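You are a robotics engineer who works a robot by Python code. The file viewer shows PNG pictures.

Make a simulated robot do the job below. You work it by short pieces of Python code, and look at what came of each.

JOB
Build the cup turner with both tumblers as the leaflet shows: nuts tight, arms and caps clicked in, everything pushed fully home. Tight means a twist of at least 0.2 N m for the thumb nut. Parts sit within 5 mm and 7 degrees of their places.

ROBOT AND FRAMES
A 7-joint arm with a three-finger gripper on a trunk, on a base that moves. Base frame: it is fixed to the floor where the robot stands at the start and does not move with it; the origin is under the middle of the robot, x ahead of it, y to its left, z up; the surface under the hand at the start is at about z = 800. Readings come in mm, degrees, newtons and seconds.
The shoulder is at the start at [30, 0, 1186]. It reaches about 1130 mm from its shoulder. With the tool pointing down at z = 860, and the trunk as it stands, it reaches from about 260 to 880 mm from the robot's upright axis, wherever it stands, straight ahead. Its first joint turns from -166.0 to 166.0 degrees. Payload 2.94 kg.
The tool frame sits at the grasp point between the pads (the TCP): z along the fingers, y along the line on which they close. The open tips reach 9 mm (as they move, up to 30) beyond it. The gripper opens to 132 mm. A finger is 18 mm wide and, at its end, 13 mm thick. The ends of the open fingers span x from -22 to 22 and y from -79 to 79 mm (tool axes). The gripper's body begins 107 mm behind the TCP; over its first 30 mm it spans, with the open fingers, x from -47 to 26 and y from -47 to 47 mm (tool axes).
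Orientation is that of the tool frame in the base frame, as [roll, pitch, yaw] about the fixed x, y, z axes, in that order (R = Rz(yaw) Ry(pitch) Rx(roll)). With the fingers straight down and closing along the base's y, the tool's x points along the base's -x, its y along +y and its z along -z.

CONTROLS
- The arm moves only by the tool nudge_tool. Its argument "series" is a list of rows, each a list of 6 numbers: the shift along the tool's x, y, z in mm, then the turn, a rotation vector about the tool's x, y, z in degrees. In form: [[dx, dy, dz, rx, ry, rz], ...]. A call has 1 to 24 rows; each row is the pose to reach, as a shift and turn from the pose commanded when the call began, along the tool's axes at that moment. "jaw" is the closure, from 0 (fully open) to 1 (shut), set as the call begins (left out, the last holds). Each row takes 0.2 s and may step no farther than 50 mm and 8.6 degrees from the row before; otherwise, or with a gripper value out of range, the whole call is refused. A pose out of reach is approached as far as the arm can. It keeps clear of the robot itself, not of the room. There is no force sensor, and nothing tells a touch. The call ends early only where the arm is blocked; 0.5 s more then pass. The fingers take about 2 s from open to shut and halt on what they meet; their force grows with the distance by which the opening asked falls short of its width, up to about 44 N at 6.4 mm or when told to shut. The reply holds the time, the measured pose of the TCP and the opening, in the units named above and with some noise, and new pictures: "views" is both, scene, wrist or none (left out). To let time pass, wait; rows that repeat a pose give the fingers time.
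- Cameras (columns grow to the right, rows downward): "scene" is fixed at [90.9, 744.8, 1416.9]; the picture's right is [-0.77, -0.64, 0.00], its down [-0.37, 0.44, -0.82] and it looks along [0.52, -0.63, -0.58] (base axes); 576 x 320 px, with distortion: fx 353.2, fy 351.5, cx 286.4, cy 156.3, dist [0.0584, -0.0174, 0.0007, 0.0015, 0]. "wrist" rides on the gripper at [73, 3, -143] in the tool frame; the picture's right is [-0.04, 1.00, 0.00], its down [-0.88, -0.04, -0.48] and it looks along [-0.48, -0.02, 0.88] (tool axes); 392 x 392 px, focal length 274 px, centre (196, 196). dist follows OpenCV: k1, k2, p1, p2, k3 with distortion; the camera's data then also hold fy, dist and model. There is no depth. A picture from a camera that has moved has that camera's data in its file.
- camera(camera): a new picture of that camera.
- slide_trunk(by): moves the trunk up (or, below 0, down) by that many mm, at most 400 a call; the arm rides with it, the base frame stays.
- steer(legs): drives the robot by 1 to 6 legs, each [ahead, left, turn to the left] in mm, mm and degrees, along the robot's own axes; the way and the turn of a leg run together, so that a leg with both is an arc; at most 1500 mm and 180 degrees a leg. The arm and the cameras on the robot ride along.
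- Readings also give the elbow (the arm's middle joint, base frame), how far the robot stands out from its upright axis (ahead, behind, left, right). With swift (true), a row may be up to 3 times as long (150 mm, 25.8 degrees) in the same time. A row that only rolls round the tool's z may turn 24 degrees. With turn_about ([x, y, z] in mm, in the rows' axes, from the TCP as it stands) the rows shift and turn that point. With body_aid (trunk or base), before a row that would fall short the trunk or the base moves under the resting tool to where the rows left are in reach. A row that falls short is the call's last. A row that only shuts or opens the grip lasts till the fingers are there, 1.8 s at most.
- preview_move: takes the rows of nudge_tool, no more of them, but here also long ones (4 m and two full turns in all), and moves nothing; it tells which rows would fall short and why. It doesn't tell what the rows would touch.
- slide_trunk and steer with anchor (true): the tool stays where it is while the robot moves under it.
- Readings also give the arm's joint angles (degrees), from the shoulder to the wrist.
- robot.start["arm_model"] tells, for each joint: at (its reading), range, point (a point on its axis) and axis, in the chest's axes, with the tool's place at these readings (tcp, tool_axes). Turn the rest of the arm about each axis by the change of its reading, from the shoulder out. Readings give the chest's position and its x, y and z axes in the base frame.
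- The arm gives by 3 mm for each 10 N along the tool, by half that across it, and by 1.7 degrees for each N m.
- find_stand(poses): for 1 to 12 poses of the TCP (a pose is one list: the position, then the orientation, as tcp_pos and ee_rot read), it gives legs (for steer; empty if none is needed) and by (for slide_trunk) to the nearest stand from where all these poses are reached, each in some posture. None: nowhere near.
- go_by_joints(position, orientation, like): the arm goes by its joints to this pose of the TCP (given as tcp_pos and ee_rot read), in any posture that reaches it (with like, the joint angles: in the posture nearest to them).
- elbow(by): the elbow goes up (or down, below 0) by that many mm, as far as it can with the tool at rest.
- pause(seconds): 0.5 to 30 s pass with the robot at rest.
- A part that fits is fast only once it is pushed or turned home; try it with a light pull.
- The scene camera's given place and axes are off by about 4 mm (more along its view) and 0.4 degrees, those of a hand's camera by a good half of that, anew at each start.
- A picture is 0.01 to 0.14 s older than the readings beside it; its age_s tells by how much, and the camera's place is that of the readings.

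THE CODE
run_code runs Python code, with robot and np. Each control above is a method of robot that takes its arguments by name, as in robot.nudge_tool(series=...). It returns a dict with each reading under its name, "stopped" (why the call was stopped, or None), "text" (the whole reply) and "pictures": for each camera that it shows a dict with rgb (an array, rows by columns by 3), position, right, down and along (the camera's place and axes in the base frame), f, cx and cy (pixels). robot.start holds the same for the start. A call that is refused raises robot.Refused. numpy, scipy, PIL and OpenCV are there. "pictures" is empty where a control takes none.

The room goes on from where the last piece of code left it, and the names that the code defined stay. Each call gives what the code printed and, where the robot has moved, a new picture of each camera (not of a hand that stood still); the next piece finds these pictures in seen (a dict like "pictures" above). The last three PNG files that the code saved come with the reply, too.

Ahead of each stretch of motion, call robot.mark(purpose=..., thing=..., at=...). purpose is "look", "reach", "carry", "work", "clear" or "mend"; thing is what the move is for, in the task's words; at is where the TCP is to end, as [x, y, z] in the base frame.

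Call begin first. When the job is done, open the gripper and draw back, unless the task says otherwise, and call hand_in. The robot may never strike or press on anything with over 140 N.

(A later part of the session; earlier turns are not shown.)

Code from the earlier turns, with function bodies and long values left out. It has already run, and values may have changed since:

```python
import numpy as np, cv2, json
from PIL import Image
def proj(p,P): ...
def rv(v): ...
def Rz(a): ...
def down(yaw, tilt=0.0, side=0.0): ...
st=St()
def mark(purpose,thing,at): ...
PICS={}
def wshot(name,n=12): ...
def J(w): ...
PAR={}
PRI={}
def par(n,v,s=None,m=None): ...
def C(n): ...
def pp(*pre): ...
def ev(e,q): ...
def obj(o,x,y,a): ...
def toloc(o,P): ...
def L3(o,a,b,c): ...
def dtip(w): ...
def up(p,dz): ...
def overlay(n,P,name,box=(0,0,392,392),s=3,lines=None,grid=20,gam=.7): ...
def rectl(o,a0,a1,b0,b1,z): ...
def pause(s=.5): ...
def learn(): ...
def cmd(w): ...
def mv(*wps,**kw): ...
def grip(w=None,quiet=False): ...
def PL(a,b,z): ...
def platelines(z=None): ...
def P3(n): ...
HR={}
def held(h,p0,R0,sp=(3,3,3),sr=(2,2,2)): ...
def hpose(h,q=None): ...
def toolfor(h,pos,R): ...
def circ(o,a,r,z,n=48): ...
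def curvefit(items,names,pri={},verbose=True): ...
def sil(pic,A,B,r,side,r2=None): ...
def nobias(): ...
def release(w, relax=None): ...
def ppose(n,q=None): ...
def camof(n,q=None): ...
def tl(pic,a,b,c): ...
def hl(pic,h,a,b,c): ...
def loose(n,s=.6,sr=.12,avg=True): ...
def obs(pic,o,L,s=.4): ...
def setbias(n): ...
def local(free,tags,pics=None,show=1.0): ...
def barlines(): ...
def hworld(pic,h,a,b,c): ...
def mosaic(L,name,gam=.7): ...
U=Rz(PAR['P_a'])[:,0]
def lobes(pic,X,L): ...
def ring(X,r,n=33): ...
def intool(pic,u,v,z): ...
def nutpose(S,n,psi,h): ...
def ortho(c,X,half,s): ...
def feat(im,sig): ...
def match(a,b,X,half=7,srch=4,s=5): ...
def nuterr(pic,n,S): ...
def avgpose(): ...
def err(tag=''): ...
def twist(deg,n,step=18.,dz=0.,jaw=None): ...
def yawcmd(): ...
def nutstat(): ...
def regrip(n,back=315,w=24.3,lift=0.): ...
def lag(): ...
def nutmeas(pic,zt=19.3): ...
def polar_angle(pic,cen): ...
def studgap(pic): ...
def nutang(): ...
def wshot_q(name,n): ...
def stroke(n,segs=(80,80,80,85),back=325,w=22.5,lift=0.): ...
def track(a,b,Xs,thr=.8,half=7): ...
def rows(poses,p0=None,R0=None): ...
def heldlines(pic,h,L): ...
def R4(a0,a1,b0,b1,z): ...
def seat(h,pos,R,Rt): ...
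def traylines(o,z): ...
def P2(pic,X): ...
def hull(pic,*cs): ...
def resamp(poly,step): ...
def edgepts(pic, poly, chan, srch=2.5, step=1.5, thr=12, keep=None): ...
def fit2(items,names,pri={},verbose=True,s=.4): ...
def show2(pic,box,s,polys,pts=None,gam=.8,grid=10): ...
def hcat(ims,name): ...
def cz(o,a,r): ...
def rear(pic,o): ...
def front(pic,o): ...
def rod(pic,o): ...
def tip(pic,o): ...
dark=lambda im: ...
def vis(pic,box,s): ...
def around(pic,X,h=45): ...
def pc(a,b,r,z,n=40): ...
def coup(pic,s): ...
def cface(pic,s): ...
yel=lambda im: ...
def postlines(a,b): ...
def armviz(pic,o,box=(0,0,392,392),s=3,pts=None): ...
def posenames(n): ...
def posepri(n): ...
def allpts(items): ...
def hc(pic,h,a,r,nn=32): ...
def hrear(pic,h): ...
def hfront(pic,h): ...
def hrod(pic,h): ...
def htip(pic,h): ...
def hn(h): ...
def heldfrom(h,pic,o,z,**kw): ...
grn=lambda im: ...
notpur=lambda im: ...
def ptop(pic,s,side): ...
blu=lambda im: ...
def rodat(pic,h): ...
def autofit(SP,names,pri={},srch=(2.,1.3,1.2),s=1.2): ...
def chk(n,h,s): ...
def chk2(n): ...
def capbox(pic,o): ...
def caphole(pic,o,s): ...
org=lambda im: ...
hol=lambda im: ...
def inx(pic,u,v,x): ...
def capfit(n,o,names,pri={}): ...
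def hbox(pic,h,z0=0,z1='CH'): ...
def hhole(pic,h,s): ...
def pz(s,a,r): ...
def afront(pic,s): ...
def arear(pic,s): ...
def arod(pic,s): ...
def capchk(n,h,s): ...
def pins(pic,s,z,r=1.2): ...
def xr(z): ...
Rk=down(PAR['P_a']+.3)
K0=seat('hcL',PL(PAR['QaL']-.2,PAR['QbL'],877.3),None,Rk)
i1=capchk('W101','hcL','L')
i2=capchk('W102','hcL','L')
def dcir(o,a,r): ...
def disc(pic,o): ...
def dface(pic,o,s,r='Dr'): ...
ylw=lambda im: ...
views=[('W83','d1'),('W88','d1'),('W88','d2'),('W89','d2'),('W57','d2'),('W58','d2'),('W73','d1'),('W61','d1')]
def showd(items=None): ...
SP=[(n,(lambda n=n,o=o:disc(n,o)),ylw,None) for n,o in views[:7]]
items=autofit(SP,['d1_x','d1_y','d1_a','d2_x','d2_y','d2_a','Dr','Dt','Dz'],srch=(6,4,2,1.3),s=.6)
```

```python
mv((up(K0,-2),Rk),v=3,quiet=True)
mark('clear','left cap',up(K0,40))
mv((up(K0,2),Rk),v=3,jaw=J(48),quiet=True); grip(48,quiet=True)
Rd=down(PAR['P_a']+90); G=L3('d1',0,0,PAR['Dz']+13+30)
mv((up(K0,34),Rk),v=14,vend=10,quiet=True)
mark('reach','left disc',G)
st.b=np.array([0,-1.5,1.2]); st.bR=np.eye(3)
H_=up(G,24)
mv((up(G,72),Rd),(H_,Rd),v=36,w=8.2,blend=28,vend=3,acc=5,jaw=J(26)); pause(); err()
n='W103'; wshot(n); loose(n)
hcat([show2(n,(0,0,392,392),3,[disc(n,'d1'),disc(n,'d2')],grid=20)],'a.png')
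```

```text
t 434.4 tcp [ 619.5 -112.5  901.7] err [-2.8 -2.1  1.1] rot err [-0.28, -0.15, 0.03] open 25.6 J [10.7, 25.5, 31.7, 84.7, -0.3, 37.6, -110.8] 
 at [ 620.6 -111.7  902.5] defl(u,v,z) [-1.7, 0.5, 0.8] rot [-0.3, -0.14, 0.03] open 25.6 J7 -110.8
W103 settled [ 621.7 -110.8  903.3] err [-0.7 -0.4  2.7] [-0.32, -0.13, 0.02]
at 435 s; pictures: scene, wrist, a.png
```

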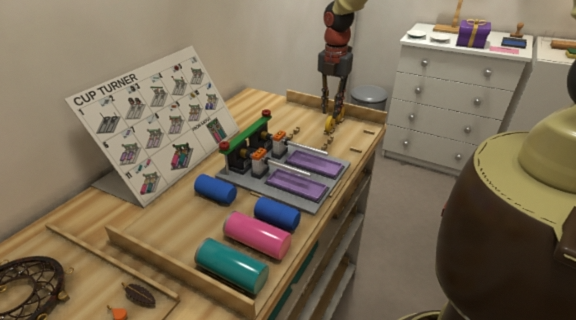

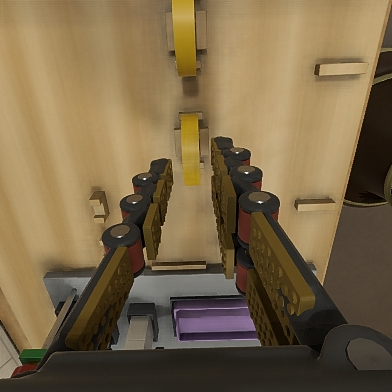

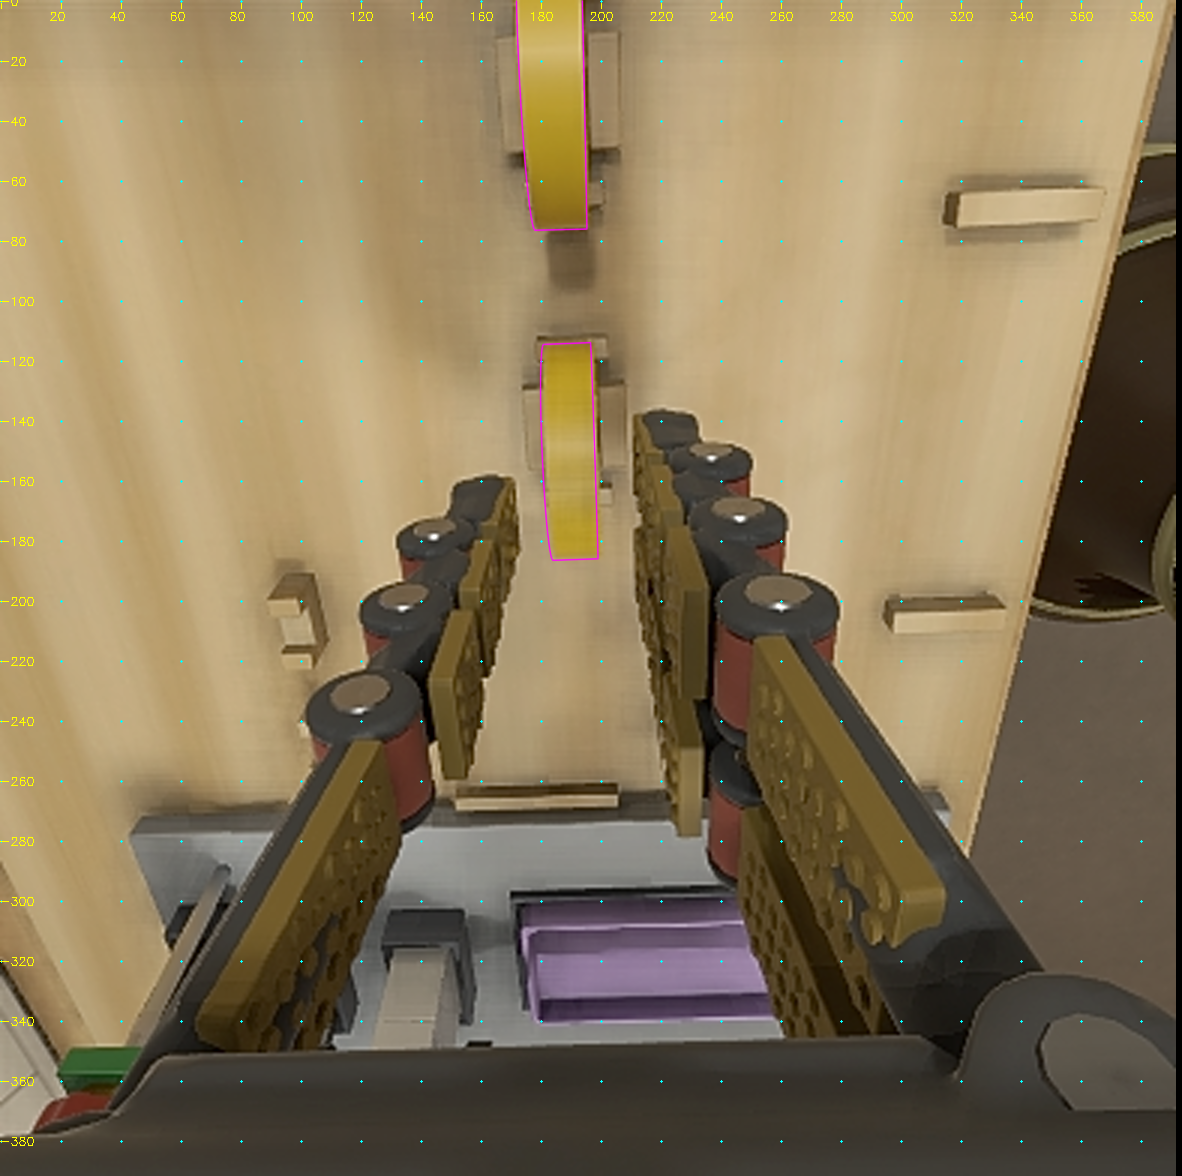

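```python
n='W103'
items=autofit([(n,lambda:disc(n,'d1'),ylw,None),(n,lambda:disc(n,'d2'),ylw,None)],posenames(n)+['d2_a','d1_a','d2_x','Dr'],{**posepri(n),'d2_a':(10.2,.5),'d1_a':(10.3,.3),'d2_x':(636.4,.5),'Dr':(27.7,.3)},s=.8)
setbias(n); print(toloc('d1',ppose(n)[0]))
Rd=down(PAR['d1_a']+90); G=L3('d1',0,0,PAR['Dz']+13+30)
mv((G,Rd),v=6,vend=2); pause(); err()
n='W104'; wshot(n); loose(n)
items=autofit([(n,lambda:disc(n,'d1'),ylw,None),(n,lambda:disc(n,'d2'),ylw,None)],posenames(n),posepri(n),s=.8); print(toloc('d1',ppose(n)[0]))
grip(); pause(); err()
n='W105'; wshot(n); loose(n)
heldfrom('hd1','W104','d1',PAR['Dz'],sp=(.7,1.5,.5),sr=(.3,1,1))
def hdisc(pic,h): return hull(pic,hc(pic,h,'Dt','Dr',48),hc(pic,h,'-Dt','Dr',48))
print(hpose('hd1'))
hcat([show2('W104',(140,100,250,240),6,[disc('W104','d1')],allpts(items)),show2(n,(140,100,250,240),6,[hdisc(n,'hd1')])],'a.png')
```

```text
W103.x=-0.34±0.12; W103.y=-0.70±0.20; W103.z=-0.62±0.45; W103.rx=0.02±0.12; W103.ry=0.00±0.11; W103.rz=0.02±0.11; d2_a=9.60±0.33; d1_a=10.24±0.21; d2_x=636.85±0.19; Dr=27.55±0.11 | med px 0.34 n 213
bias [-1.  -1.1  2.1] [-0.3, -0.13, 0.04]
[ -0.9   0.6 902.7]
 t 436.3 tcp [ 623.9 -113.1  876.7] err [ 0.6 -2.2  1. ] rot err [-0.23, 0.09, 0.1] open 25.6 J [11.0, 28.1, 32.3, 83.3, 0.2, 36.3, -111.5] 
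 at [ 623.5 -112.5  877. ] defl(u,v,z) [1.1, -0.8, -0.8] rot [0.05, 0.22, 0.12] open 25.6 J7 -111.5
W104 settled [ 623.5 -112.1  877.4] err [ 0.2 -1.3  1.7] [-0.27, 0.1, 0.22]
W104.x=-0.27±0.08; W104.y=-0.57±0.17; W104.z=-0.85±0.41; W104.rx=0.06±0.13; W104.ry=0.07±0.15; W104.rz=-0.04±0.06 | med px 0.3 n 229
[  0.8  -0.9 876.5]
 t 438.2 tcp [ 624.1 -112.9  876.5] err [ 0.8 -2.   0.8] rot err [0.13, -0.25, 0.1] open 12.0 J [11.1, 28.0, 32.4, 83.4, 0.8, 35.9, -112.1] 
 at [ 623.5 -112.8  877.2] defl(u,v,z) [1.0, -1.0, -0.6] rot [0.43, -0.1, 0.09] open 12.0 J7 -112.1
W105 settled [ 622.9 -112.6  877.9] err [-0.4 -1.8  2.2] [0.13, -0.19, 0.16]
(array([-0.8,  0.6, 41.7]), array([[ 0., -1., -0.],
       [-1., -0.,  0.],
       [-0.,  0., -1.]]))
at 439 s; pictures: scene, wrist, a.png
```

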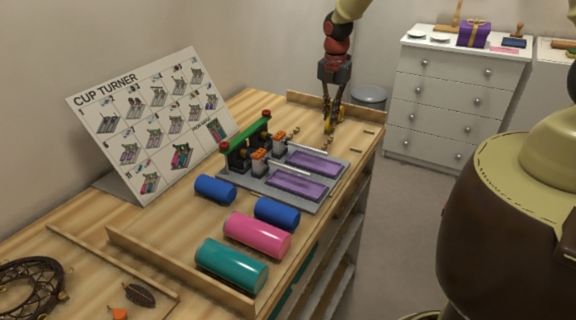

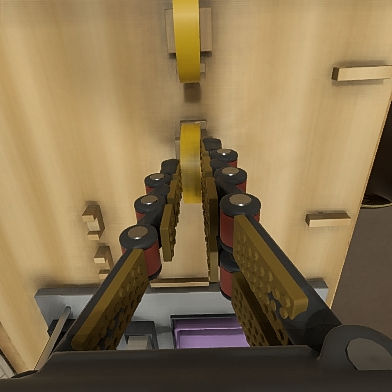

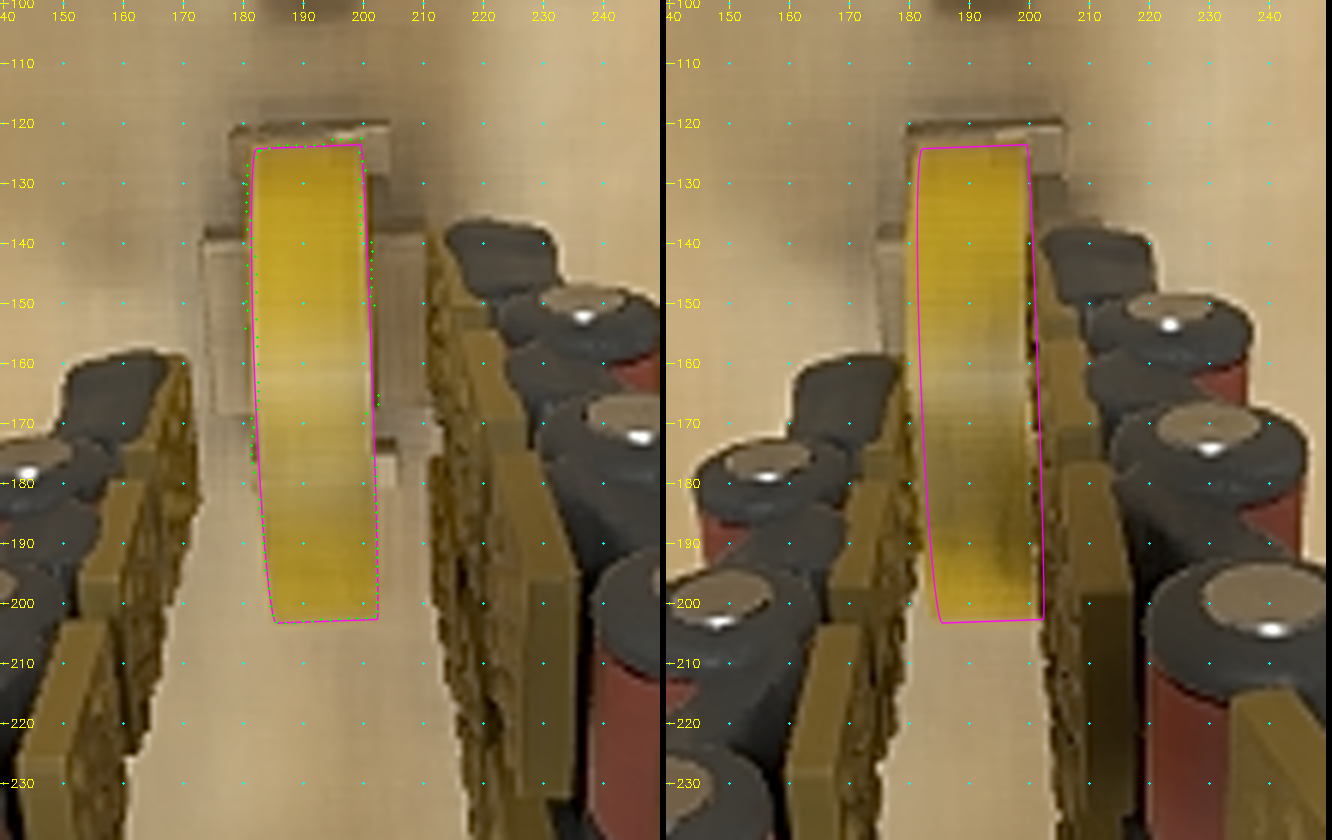

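```python
PAR['hd1_ty']=-.2; PAR['hd1_tz']=42.; HR['hd1']=np.array([[0,-1.,0],[-1,0,0],[0,0,-1]])
for s,b in (('L',51.4),('R',-52.3)): par('Eb'+s,b); par('Ez'+s,870.8); par('Ea'+s,-221.3)
def rodpt(s,a):
    A=np.array([PAR['Ka'+s],PAR['Kb'+s],871.3]); B=np.array([PAR['Ea'+s],PAR['Eb'+s],PAR['Ez'+s]]); q=A+(B-A)*(a-A[0])/(B[0]-A[0]); return q
def rc(s,a,r): q=rodpt(s,a); return pc(q[0],q[1],r,q[2])
def frod(pic,s): e=PAR['Ea'+s]; return hull(pic,rc(s,-102,6),rc(s,e+4,6),rc(s,e,4))
def fcol(pic,s): return hull(pic,rc(s,-92.6,9.8),rc(s,-100.5,9.8))
Rd=down(PAR['P_a']+90)
def dtool(h,s,a): return seat(h,PL(*rodpt(s,a)),None,Rd)
D0=dtool('hd1','L',-241)
mark('carry','left disc',dtool('hd1','L',-107))
G=st.p+st.b
mv((up(G,44),Rd),(seat('hd1',PL(-256,-130,880),None,Rd),Rd),(seat('hd1',PL(-256,51.4,872),None,Rd),Rd),(D0,Rd),v=30,blend=22,vend=3,acc=5); pause(); err()
n='W106'; wshot(n); loose(n)
hcat([show2(n,(0,0,392,392),3,[hdisc(n,'hd1')]+[f(n,s) for s in 'LR' for f in (frod,fcol)]+[P2(n,l) for l in platelines()],grid=20)],'a.png')
```

```text
t 443.1 tcp [465.2 177.2 911.8] err [-0.9 -0.7  1.1] rot err [-0.0, -0.07, -0.02] open 12.0 J [-21.8, 9.6, 38.3, 103.7, 0.7, 28.1, -79.1] 
 at [464.1 176.5 911.6] defl(u,v,z) [-1.1, -0.2, -1.1] rot [0.29, 0.09, -0.02] open 12.0 J7 -79.1
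W106 settled [465.  176.1 911.3] err [-1.  -1.8  0.6] [-0.0, -0.01, 0.08]
at 444 s; pictures: scene, wrist, a.png
```

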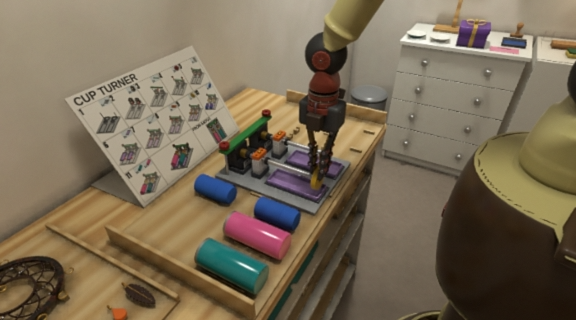

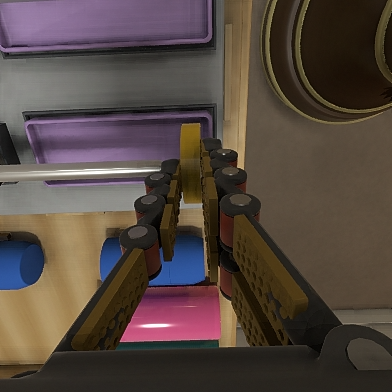

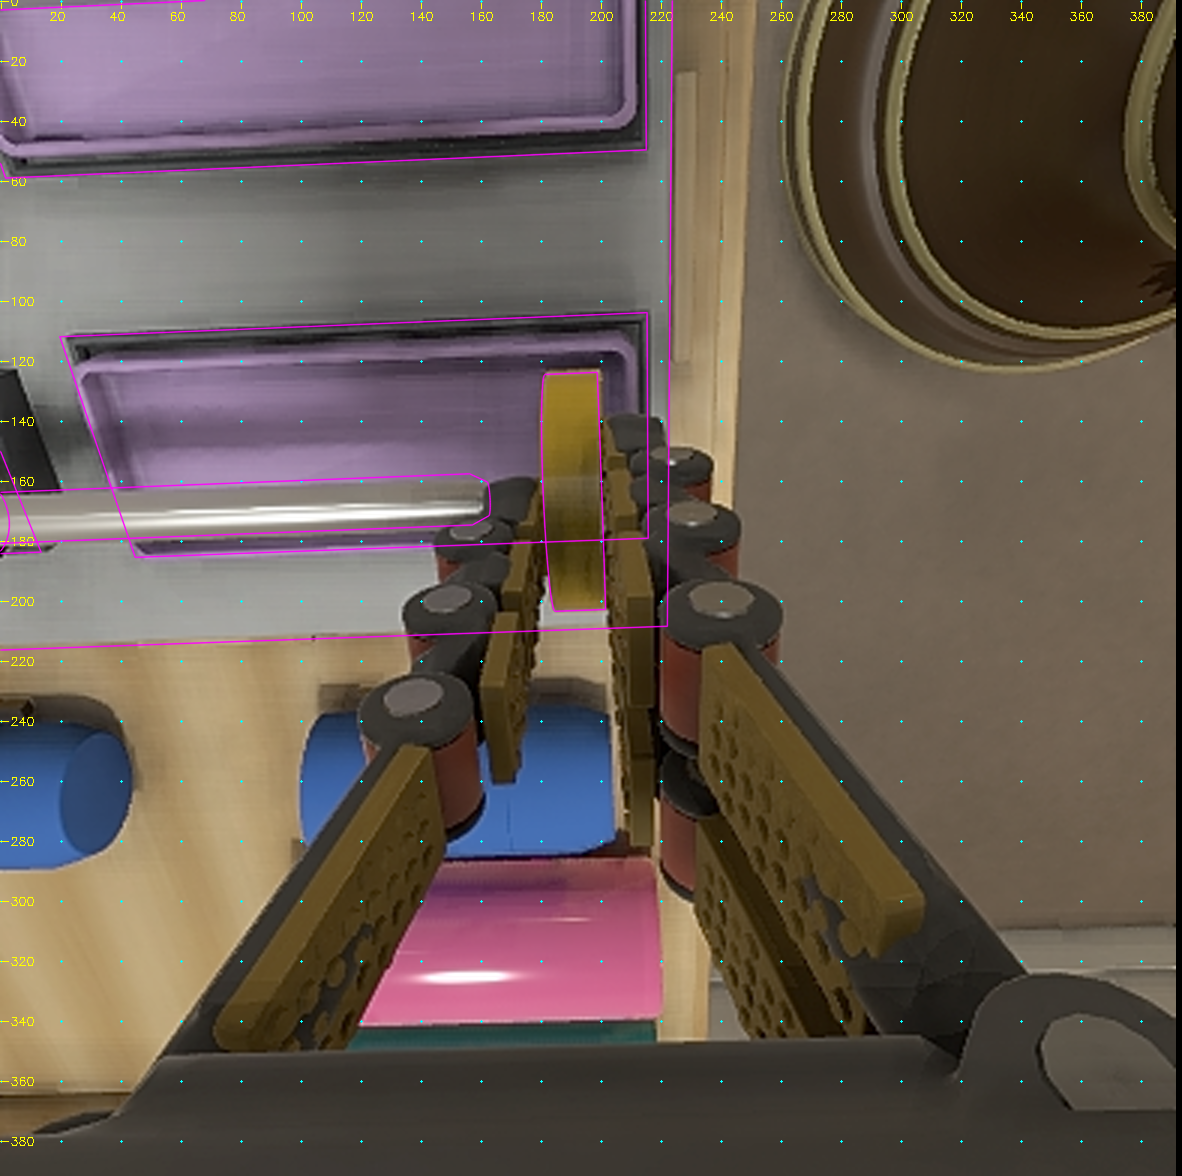

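```python
n='W106'
def frame(pic,s): 
    g=1 if s=='L' else -1
    return hull(pic,rectl('P','Ta0','Ta1',f'{g}*Pl-Tw',f'{g}*Pl+Tw','zp+Th'),rectl('P','Ta0','Ta1',f'{g}*Pl-Tw',f'{g}*Pl+Tw','zp'))
dk=lambda im:-im[...,1]
SP=[(n,lambda:frame(n,'L'),dk,lambda u,v:v<135 and not(178<u<202 and v>120)),(n,lambda:frame(n,'R'),dk,lambda u,v:v>10),(n,lambda:frod(n,'L'),notpur,lambda u,v:45<u<(158 if v<168 else 140))]
for m in ['W85','W86','W87','W102']: SP+=[(m,(lambda m=m:frod(m,'L')),notpur,lambda u,v:v<(160 if u>250 else 90))]
items=autofit(SP,posenames(n)+['EbL','EzL'],{**posepri(n),'EzL':(870.8,1.)})
setbias(n)
c=toloc('P',hworld(n,'hd1',0,0,0)); print('disc',c,'rod',rodpt('L',c[0]))
hcat([show2(n,(0,90,230,220),5,[hdisc(n,'hd1'),frod(n,'L'),frame(n,'L')],[q for p,f,Q in items if p==n for q in Q]),show2('W85',(300,0,392,220),4,[frod('W85','L')],[q for p,f,Q in items if p=='W85' for q in Q])],'a.png')
```

```text
W106.x=-0.07±0.25; W106.y=-0.42±0.35; W106.z=0.51±0.37; W106.rx=0.60±0.22; W106.ry=-0.10±0.13; W106.rz=-0.14±0.06; EbL=51.82±0.10; EzL=872.01±0.21 | med px 0.2 n 820
bias [-1.1 -2.2  1.1] [0.6, -0.11, -0.07]
disc [-241.2   50.9  869.8] rod [-241.2   51.9  872.1]
at 444 s; pictures: a.png
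```

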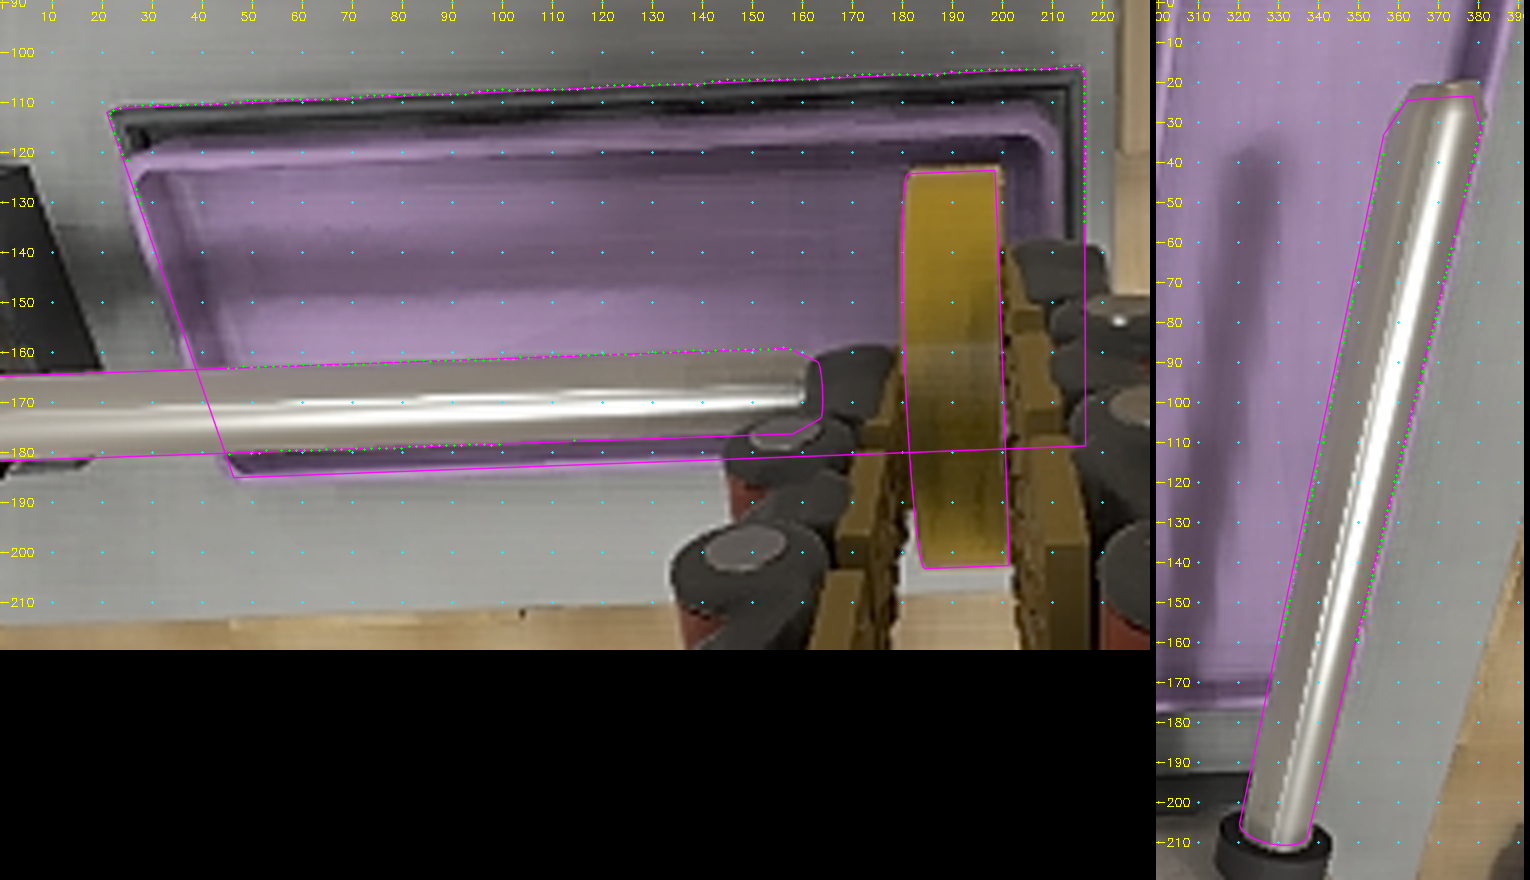

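```python
PAR['EaL']=-222.3; PAR['EzL']=871.7; PAR['EaR']=-222.2; PAR['EzR']=871.7
st.bR=rv([.2,0,0]); st.b=st.b+np.array([0,.3,-.2])
mark('work','left disc along its arm',dtool('hd1','L',-107))
mv((dtool('hd1','L',-233),Rd),(dtool('hd1','L',-208),Rd),v=3.5,blend=3,vend=3); pause(); err()
n='W107'; wshot(n); loose(n)
hcat([show2(n,(100,100,260,230),6,[hdisc(n,'hd1'),frod(n,'L')])],'a.png')
```

```text
t 445.9 tcp [500.1 183.1 912.5] err [ 1.5 -2.  -0.2] rot err [0.02, -0.13, -0.07] open 12.0 J [-21.4, 13.1, 36.6, 99.0, -0.3, 30.8, -78.7] 
 at [500.2 183.9 912.7] defl(u,v,z) [2.8, 0.3, -1.0] rot [-0.13, -0.21, -0.09] open 12.0 J7 -78.7
W107 settled [500.7 184.9 912.8] err [ 2.1 -0.2  0.1] [0.1, -0.18, -0.11]
at 446 s; pictures: scene, wrist, a.png
```

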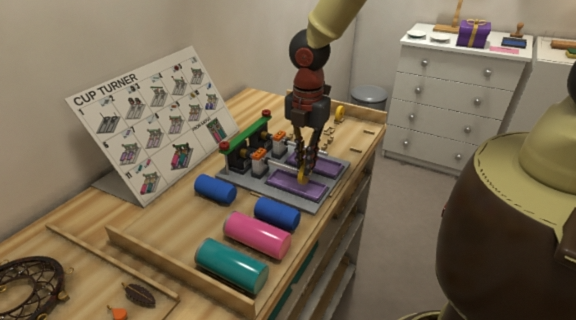

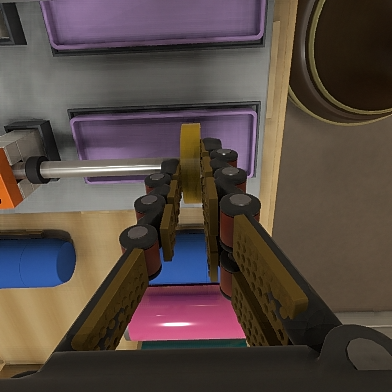

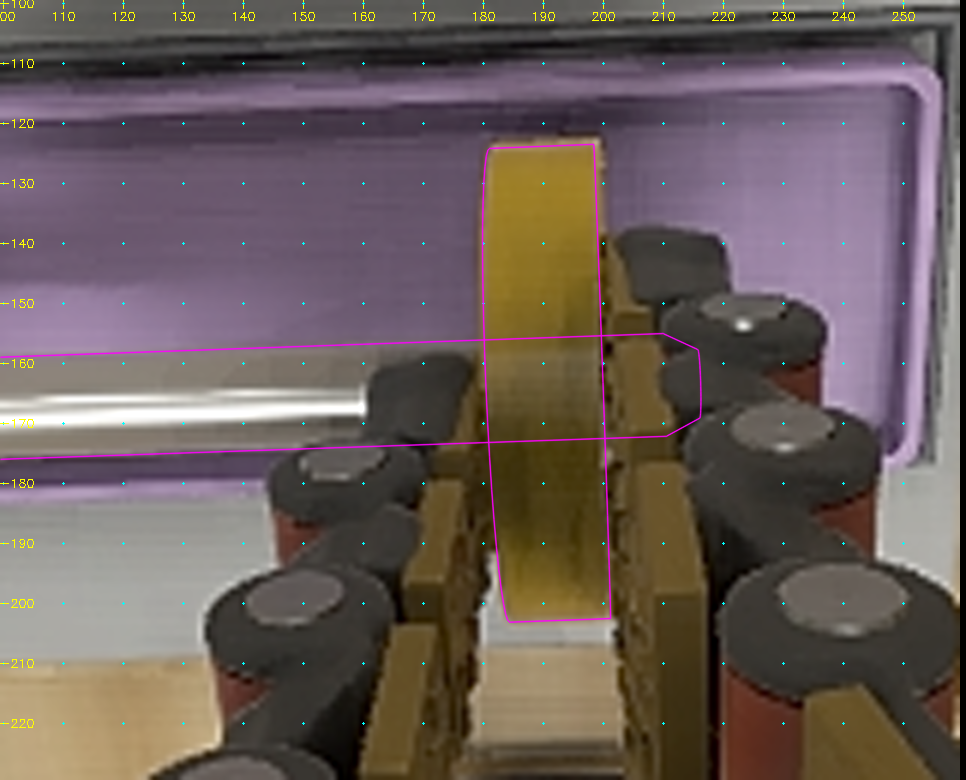

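```python
st.b=st.b+2.3*U+np.array([0,0,-.4])
mv((dtool('hd1','L',-116),Rd),v=12,vend=3,acc=3); p_,_=err()
mv((dtool('hd1','L',-104),Rd),v=3,vend=2); pause(); err()
n='W108'; wshot(n); loose(n)
print(toloc('P',hworld(n,'hd1',0,0,0)))
hcat([show2(n,(20,60,260,260),6,[hdisc(n,'hd1'),fcol(n,'L'),coup(n,'L')])],'a.png')
```

```text
t 448.6 tcp [586.6 201.1 913.8] err [-0.3  0.   0.8] rot err [0.04, -0.23, -0.07] open 12.0 J [-19.7, 23.1, 32.2, 86.5, -0.2, 37.8, -80.4] 
 at [586.8 200.7 913.7] defl(u,v,z) [-0.9, 1.4, 0.2] rot [-0.17, -0.19, -0.04] open 12.0 J7 -80.4
 t 449.9 tcp [596.  201.8 914.6] err [-2.7 -1.4  1.7] rot err [0.08, 0.08, 0.03] open 12.0 J [-19.5, 24.7, 31.4, 84.6, -0.2, 39.1, -80.6] 
 at [597.  202.1 914.5] defl(u,v,z) [-2.7, 1.0, 1.1] rot [-0.17, 0.08, 0.01] open 12.0 J7 -80.6
W108 settled [597.9 202.5 914.4] err [-0.8 -0.7  1.5] [-0.01, 0.07, -0.01]
[-106.8   52.5  872.5]
at 450 s; pictures: scene, wrist, a.png
```

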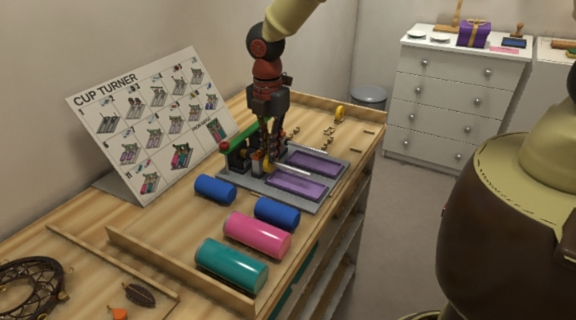

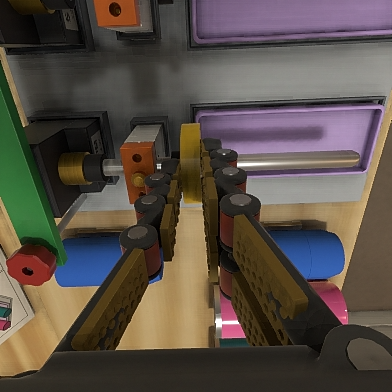

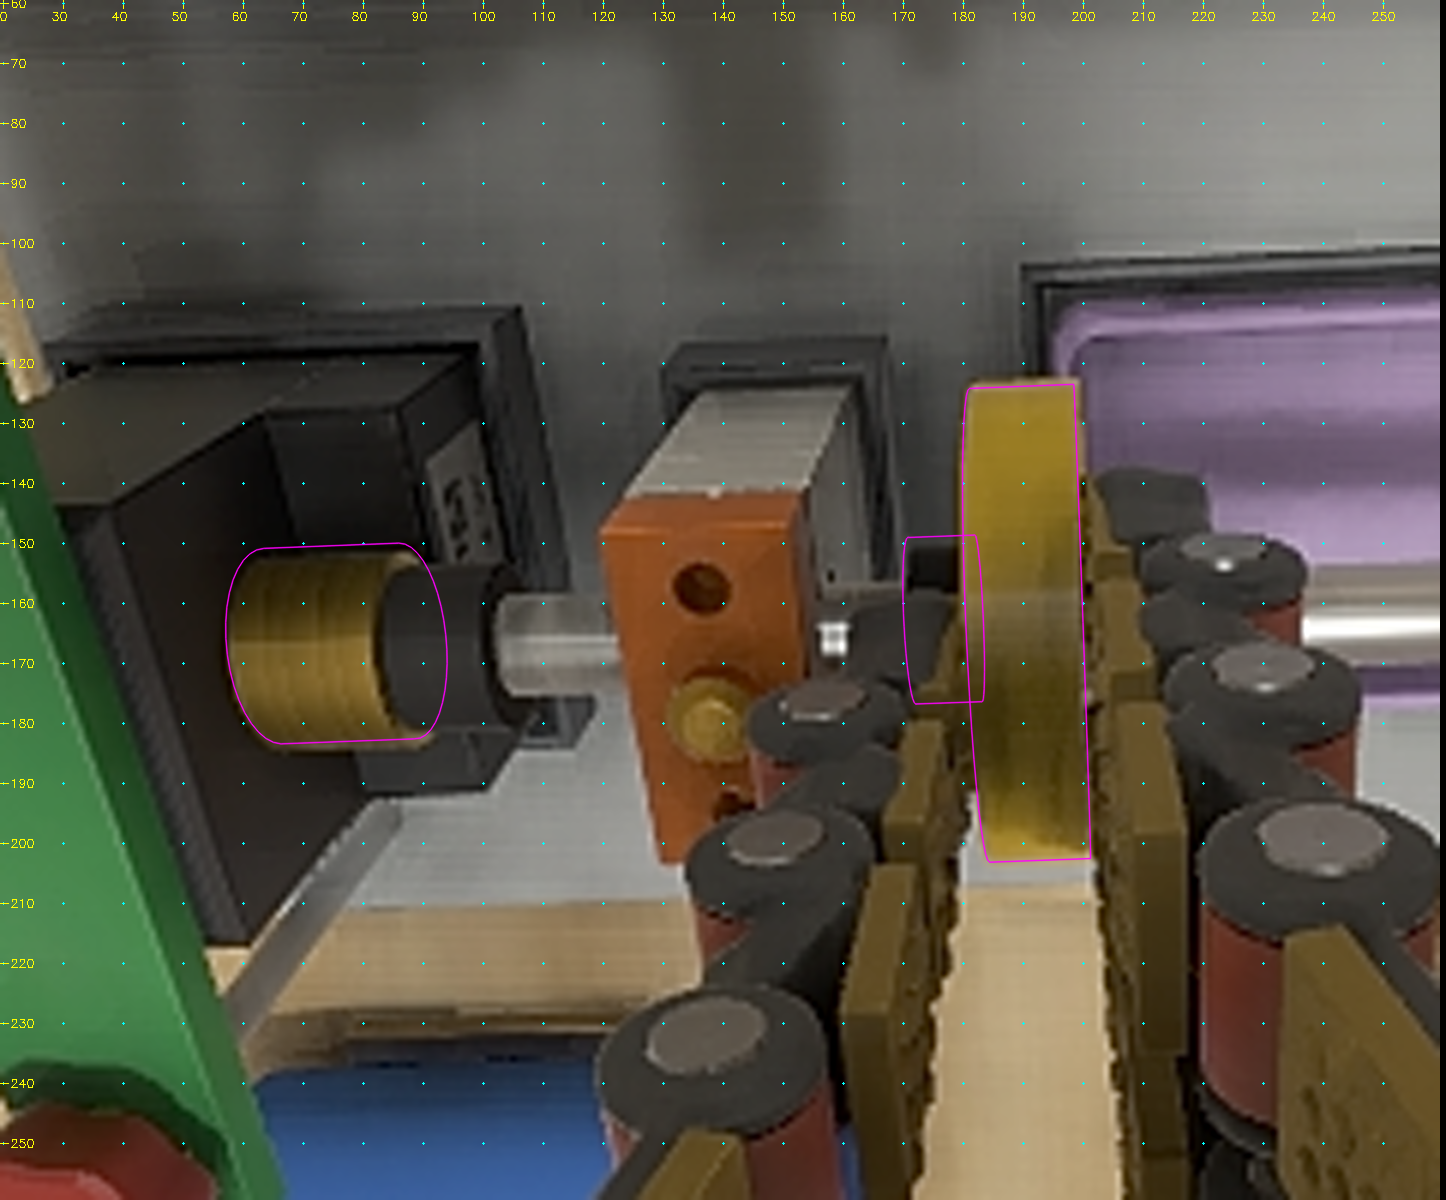

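```python
D1=dtool('hd1','L',-106.8)
mark('clear','left disc',up(D1,30))
mv((D1,Rd),v=2,jaw=J(19),quiet=True); grip(19,quiet=True)
mv((up(D1,26),Rd),v=12,vend=10,quiet=True)
Rd2=down(PAR['d2_a']+90); G=L3('d2',0,0,PAR['Dz']+12.7+30)
mark('reach','right disc',G)
st.b=np.array([-.3,-1.5,1.2]); st.bR=np.eye(3)
mv((up(G,62),Rd2),(up(G,22),Rd2),(G,Rd2),v=34,blend=22,vend=2,acc=3,jaw=J(26)); pause(); err()
n='W109'; wshot(n); loose(n)
items=autofit([(n,lambda:disc(n,'d2'),ylw,None)],posenames(n)+['d2_a'],{**posepri(n),'d2_a':(9.9,.4)},s=.8,srch=(3.5,2,1.2)); print(toloc('d2',ppose(n)[0]))
hcat([show2(n,(120,80,270,240),6,[disc(n,'d2')],allpts(items))],'a.png')
```

```text
t 457.9 tcp [ 636.5 -193.6  877. ] err [-0.6 -2.2  0.7] rot err [-0.1, -0.02, 0.1] open 26.5 J [17.8, 31.7, 30.8, 78.1, -0.1, 39.1, -117.6] 
 at [ 636.1 -194.6  876.3] defl(u,v,z) [-1.0, -1.6, -1.2] rot [-0.16, 0.08, 0.17] open 26.5 J7 -117.6
W109 settled [ 636.7 -194.6  876.1] err [-0.4 -3.2 -0.2] [-0.2, 0.09, 0.24]
W109.x=-0.31±0.08; W109.y=1.30±0.26; W109.z=-0.23±0.56; W109.rx=0.05±0.12; W109.ry=0.02±0.12; W109.rz=-0.09±0.12; d2_a=10.11±0.23 | med px 0.25 n 124
[ -0.5  -0.3 875.8]
at 458 s; pictures: scene, wrist, a.png
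```

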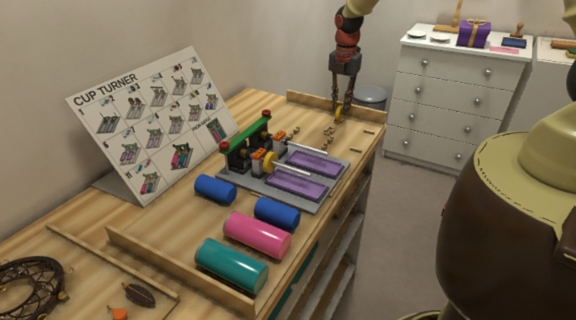

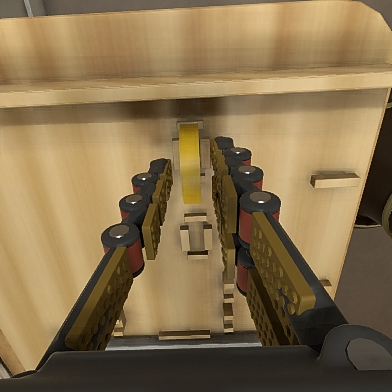

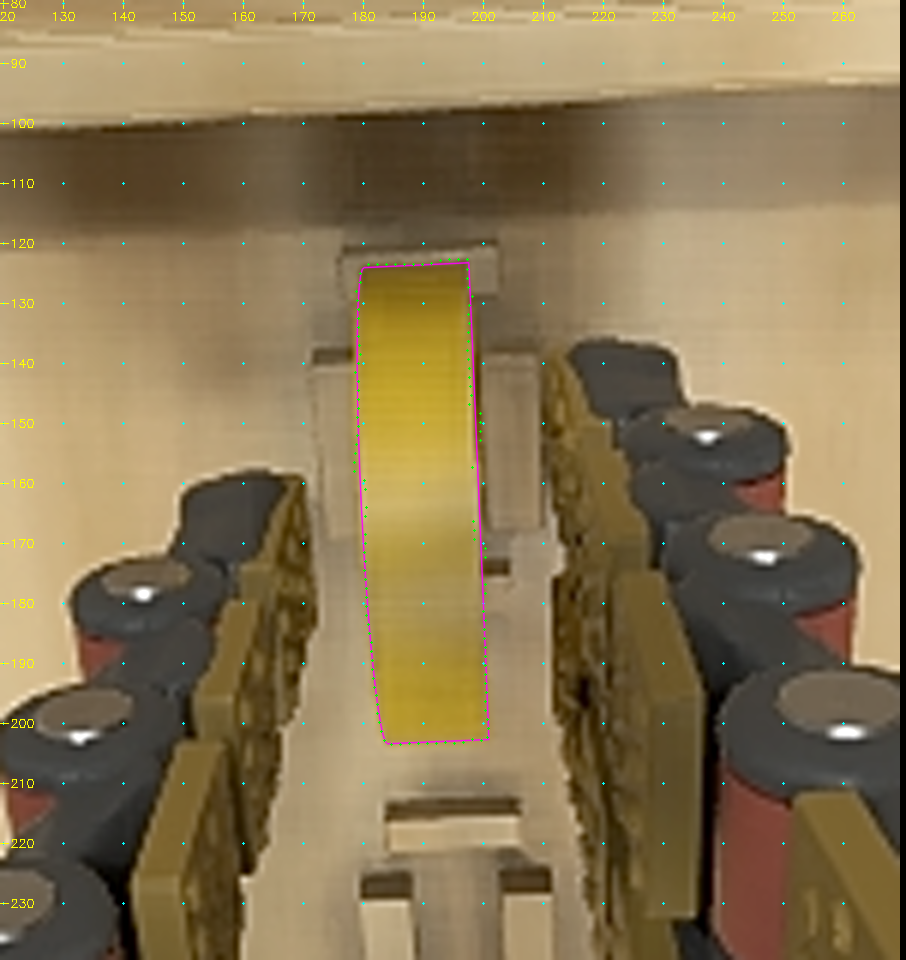

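```python
setbias('W109'); G=up(ppose('W109')[0],1.6)
mv((G,Rd2),v=2,jaw=J(17),quiet=True); grip(); pause(); p_,R_=err()
n='W110'; wshot(n); loose(n)
held('hd2',np.array([-.4,-.2,(p_[2]+ppose(n)[0][2])/2-PAR['Dz']-.2]),HR['hd1'].copy(),sp=(.7,.5,.5),sr=(.3,.3,.3))
it1=autofit([(n,lambda:hdisc(n,'hd2'),ylw,lambda u,v:v<126 or v>201)],['hd2_tx','hd2_tz'],{k:PRI[k] for k in ['hd2_tx','hd2_tz']},s=.6)
D0=dtool('hd2','R',-241)
mark('carry','right disc',dtool('hd2','R',-107))
mv((up(G,46),Rd),(seat('hd2',PL(-256,-130,880),None,Rd),Rd),(seat('hd2',PL(-256,-52.3,872),None,Rd),Rd),(D0,Rd),v=30,blend=22,vend=3,acc=5); pause(); err()
n='W111'; wshot(n); loose(n)
SP=[(n,lambda:frame(n,'R'),dk,lambda u,v:v<135 and not(178<u<202 and v>120)),(n,lambda:frod(n,'R'),notpur,lambda u,v:45<u<(158 if v<168 else 140))]
for m in ['W98','W99','W95','W90']: SP+=[(m,(lambda m=m:frod(m,'R')),notpur,lambda u,v:v<90)]
items=autofit(SP,posenames(n)+['EbR','EzR'],{**posepri(n),'EzR':(871.7,.5)})
c=toloc('P',hworld(n,'hd2',0,0,0)); print('disc',c,'rod',rodpt('R',c[0]))
hcat([show2(n,(0,90,230,220),5,[hdisc(n,'hd2'),frod(n,'R'),frame(n,'R')],[q for p,f,Q in items if p==n for q in Q]),show2('W110',(170,110,220,220),6,[hdisc('W110','hd2')],allpts(it1))],'a.png')
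```

```text
bias [-0.7 -1.9 -0.5] [-0.15, 0.1, 0.15]
 t 460.0 tcp [ 635.4 -192.8  880.5] err [-1.7 -1.4  2.6] rot err [0.1, -0.16, -0.14] open 12.0 J [17.9, 31.6, 30.7, 78.2, 0.6, 39.1, -117.7] 
 at [ 635.7 -192.3  879.6] defl(u,v,z) [-0.6, 1.1, 2.1] rot [0.19, -0.23, -0.25] open 12.0 J7 -117.7
W110 settled [ 636.  -191.9  878.7] err [-1.2 -0.5  0.8] [0.08, -0.08, -0.05]
hd2_tx=0.03±0.17; hd2_tz=44.67±0.50 | med px 0.1 n 19
 t 465.1 tcp [484.1  77.8 918.8] err [-0.2  0.2  1.9] rot err [0.06, 0.04, 0.09] open 12.0 J [-9.4, 7.7, 38.9, 104.8, 0.6, 28.3, -91.4] 
 at [484.4  77.4 918.5] defl(u,v,z) [1.1, 1.6, 2.1] rot [0.26, -0.11, -0.02] open 12.0 J7 -91.4
W111 settled [484.9  77.1 918.1] err [ 0.6 -0.5  1.2] [0.16, -0.06, 0.19]
W111.x=-0.41±0.25; W111.y=0.30±0.27; W111.z=0.57±0.43; W111.rx=0.04±0.15; W111.ry=0.04±0.11; W111.rz=-0.12±0.08; EbR=-52.74±0.08; EzR=874.32±0.65 | med px 0.14 n 492
disc [-239.7  -50.5  874. ] rod [-239.7  -52.8  874.6]
at 466 s; pictures: scene, wrist, a.png
```

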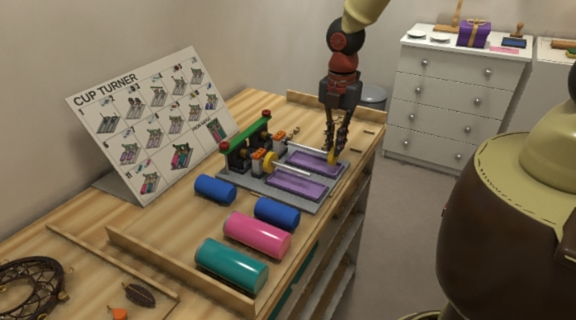

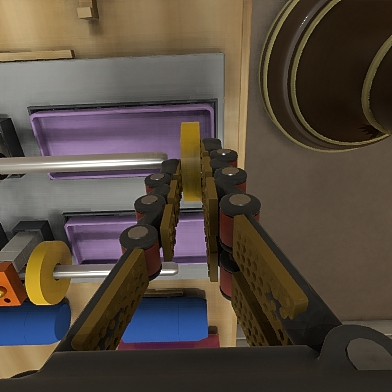

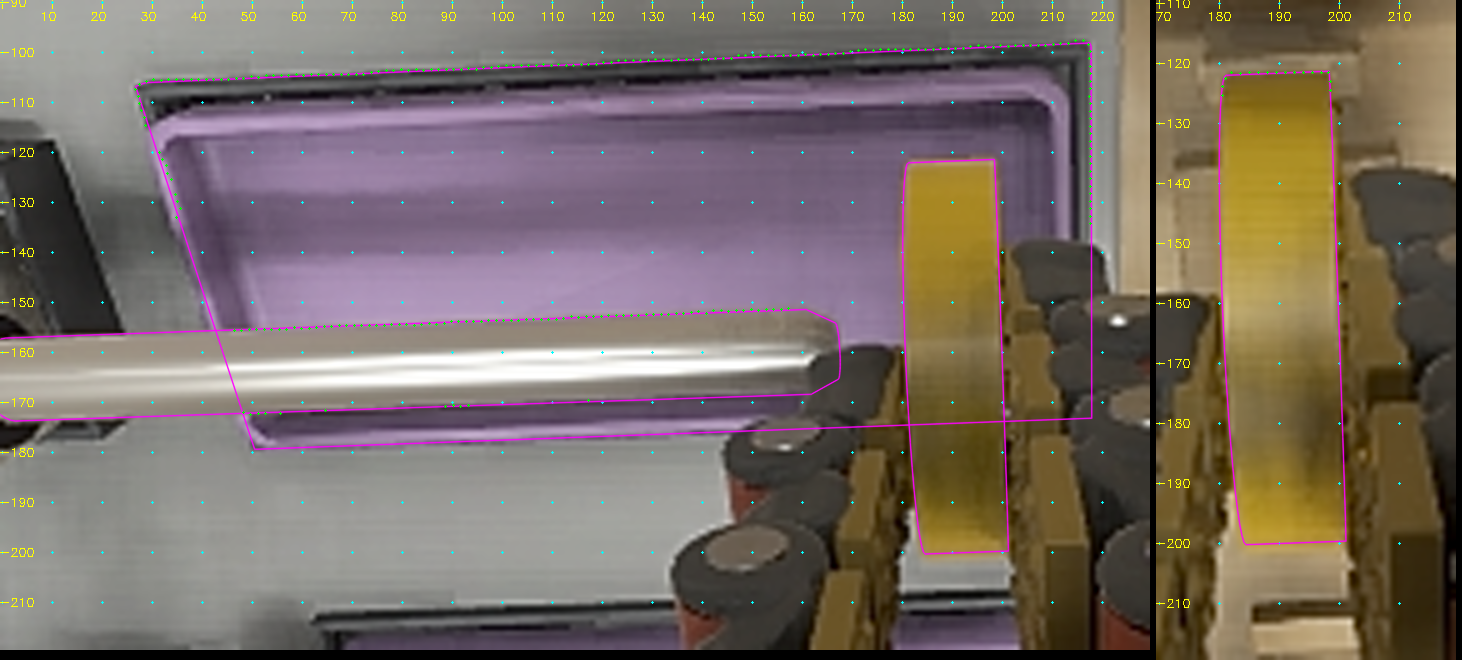

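```python
setbias('W111'); PAR['EzR']=872.7; PAR['EbR']=-52.3
st.b=st.b+.7*U+np.array([0,0,-.3])
mark('work','right disc along its arm',dtool('hd2','R',-107))
mv((dtool('hd2','R',-233),Rd),(dtool('hd2','R',-208),Rd),v=3.5,blend=3,vend=3); p_,_=err()
e=Rz(PAR['P_a']).T@(p_-st.p-st.b); assert e[0]>-2.5
st.b=st.b+Rz(PAR['P_a'])@(e*[1,0,0])*.6
mv((dtool('hd2','R',-116),Rd),(dtool('hd2','R',-113),Rd),v=12,vend=3,acc=3,blend=1); p_,_=err()
e=Rz(PAR['P_a']).T@(p_-st.p-st.b); st.b=st.b+U*e[0]*.7
mv((dtool('hd2','R',-104),Rd),v=3,vend=2); pause(); err()
n='W112'; wshot(n); loose(n)
print(toloc('P',hworld(n,'hd2',0,0,0)))
hcat([show2(n,(20,60,392,330),4,[hdisc(n,'hd2'),fcol(n,'R'),coup(n,'R'),frod(n,'R'),frod(n,'L')])],'a.png')
```

```text
bias [ 0.2 -0.2  1.8] [0.2, -0.01, 0.07]
 t 467.8 tcp [515.3  80.3 916.8] err [ 0.1 -1.4  1. ] rot err [0.04, -0.24, -0.1] open 12.0 J [-9.3, 11.2, 37.7, 100.4, -0.2, 30.2, -90.8] 
 at [515.7  80.6 916.5] defl(u,v,z) [-0.5, -0.9, -0.8] rot [-0.09, -0.24, -0.11] open 12.0 J7 -90.8
 t 470.2 tcp [608.8  97.4 916.1] err [-0.1 -1.4  1. ] rot err [0.12, -0.13, 0.0] open 12.0 J [-9.5, 22.2, 32.9, 86.7, -0.1, 37.9, -90.7] 
 at [608.7  97.2 916.3] defl(u,v,z) [-1.1, -1.4, -0.3] rot [-0.14, -0.04, -0.01] open 12.0 J7 -90.7
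 t 471.2 tcp [617.   98.9 915. ] err [-1.5 -1.7 -0. ] rot err [0.05, 0.27, 0.2] open 12.0 J [-9.5, 23.5, 32.3, 85.1, -0.1, 39.0, -90.8] 
 at [616.8  99.1 915.4] defl(u,v,z) [-1.7, -0.9, -1.1] rot [-0.12, 0.33, 0.01] open 12.0 J7 -90.8
W112 settled [616.6  99.3 915.7] err [-2.  -1.3  0.7] [0.02, 0.36, 0.06]
[-106.   -53.3  870.7]
at 472 s; pictures: scene, wrist, a.png
```

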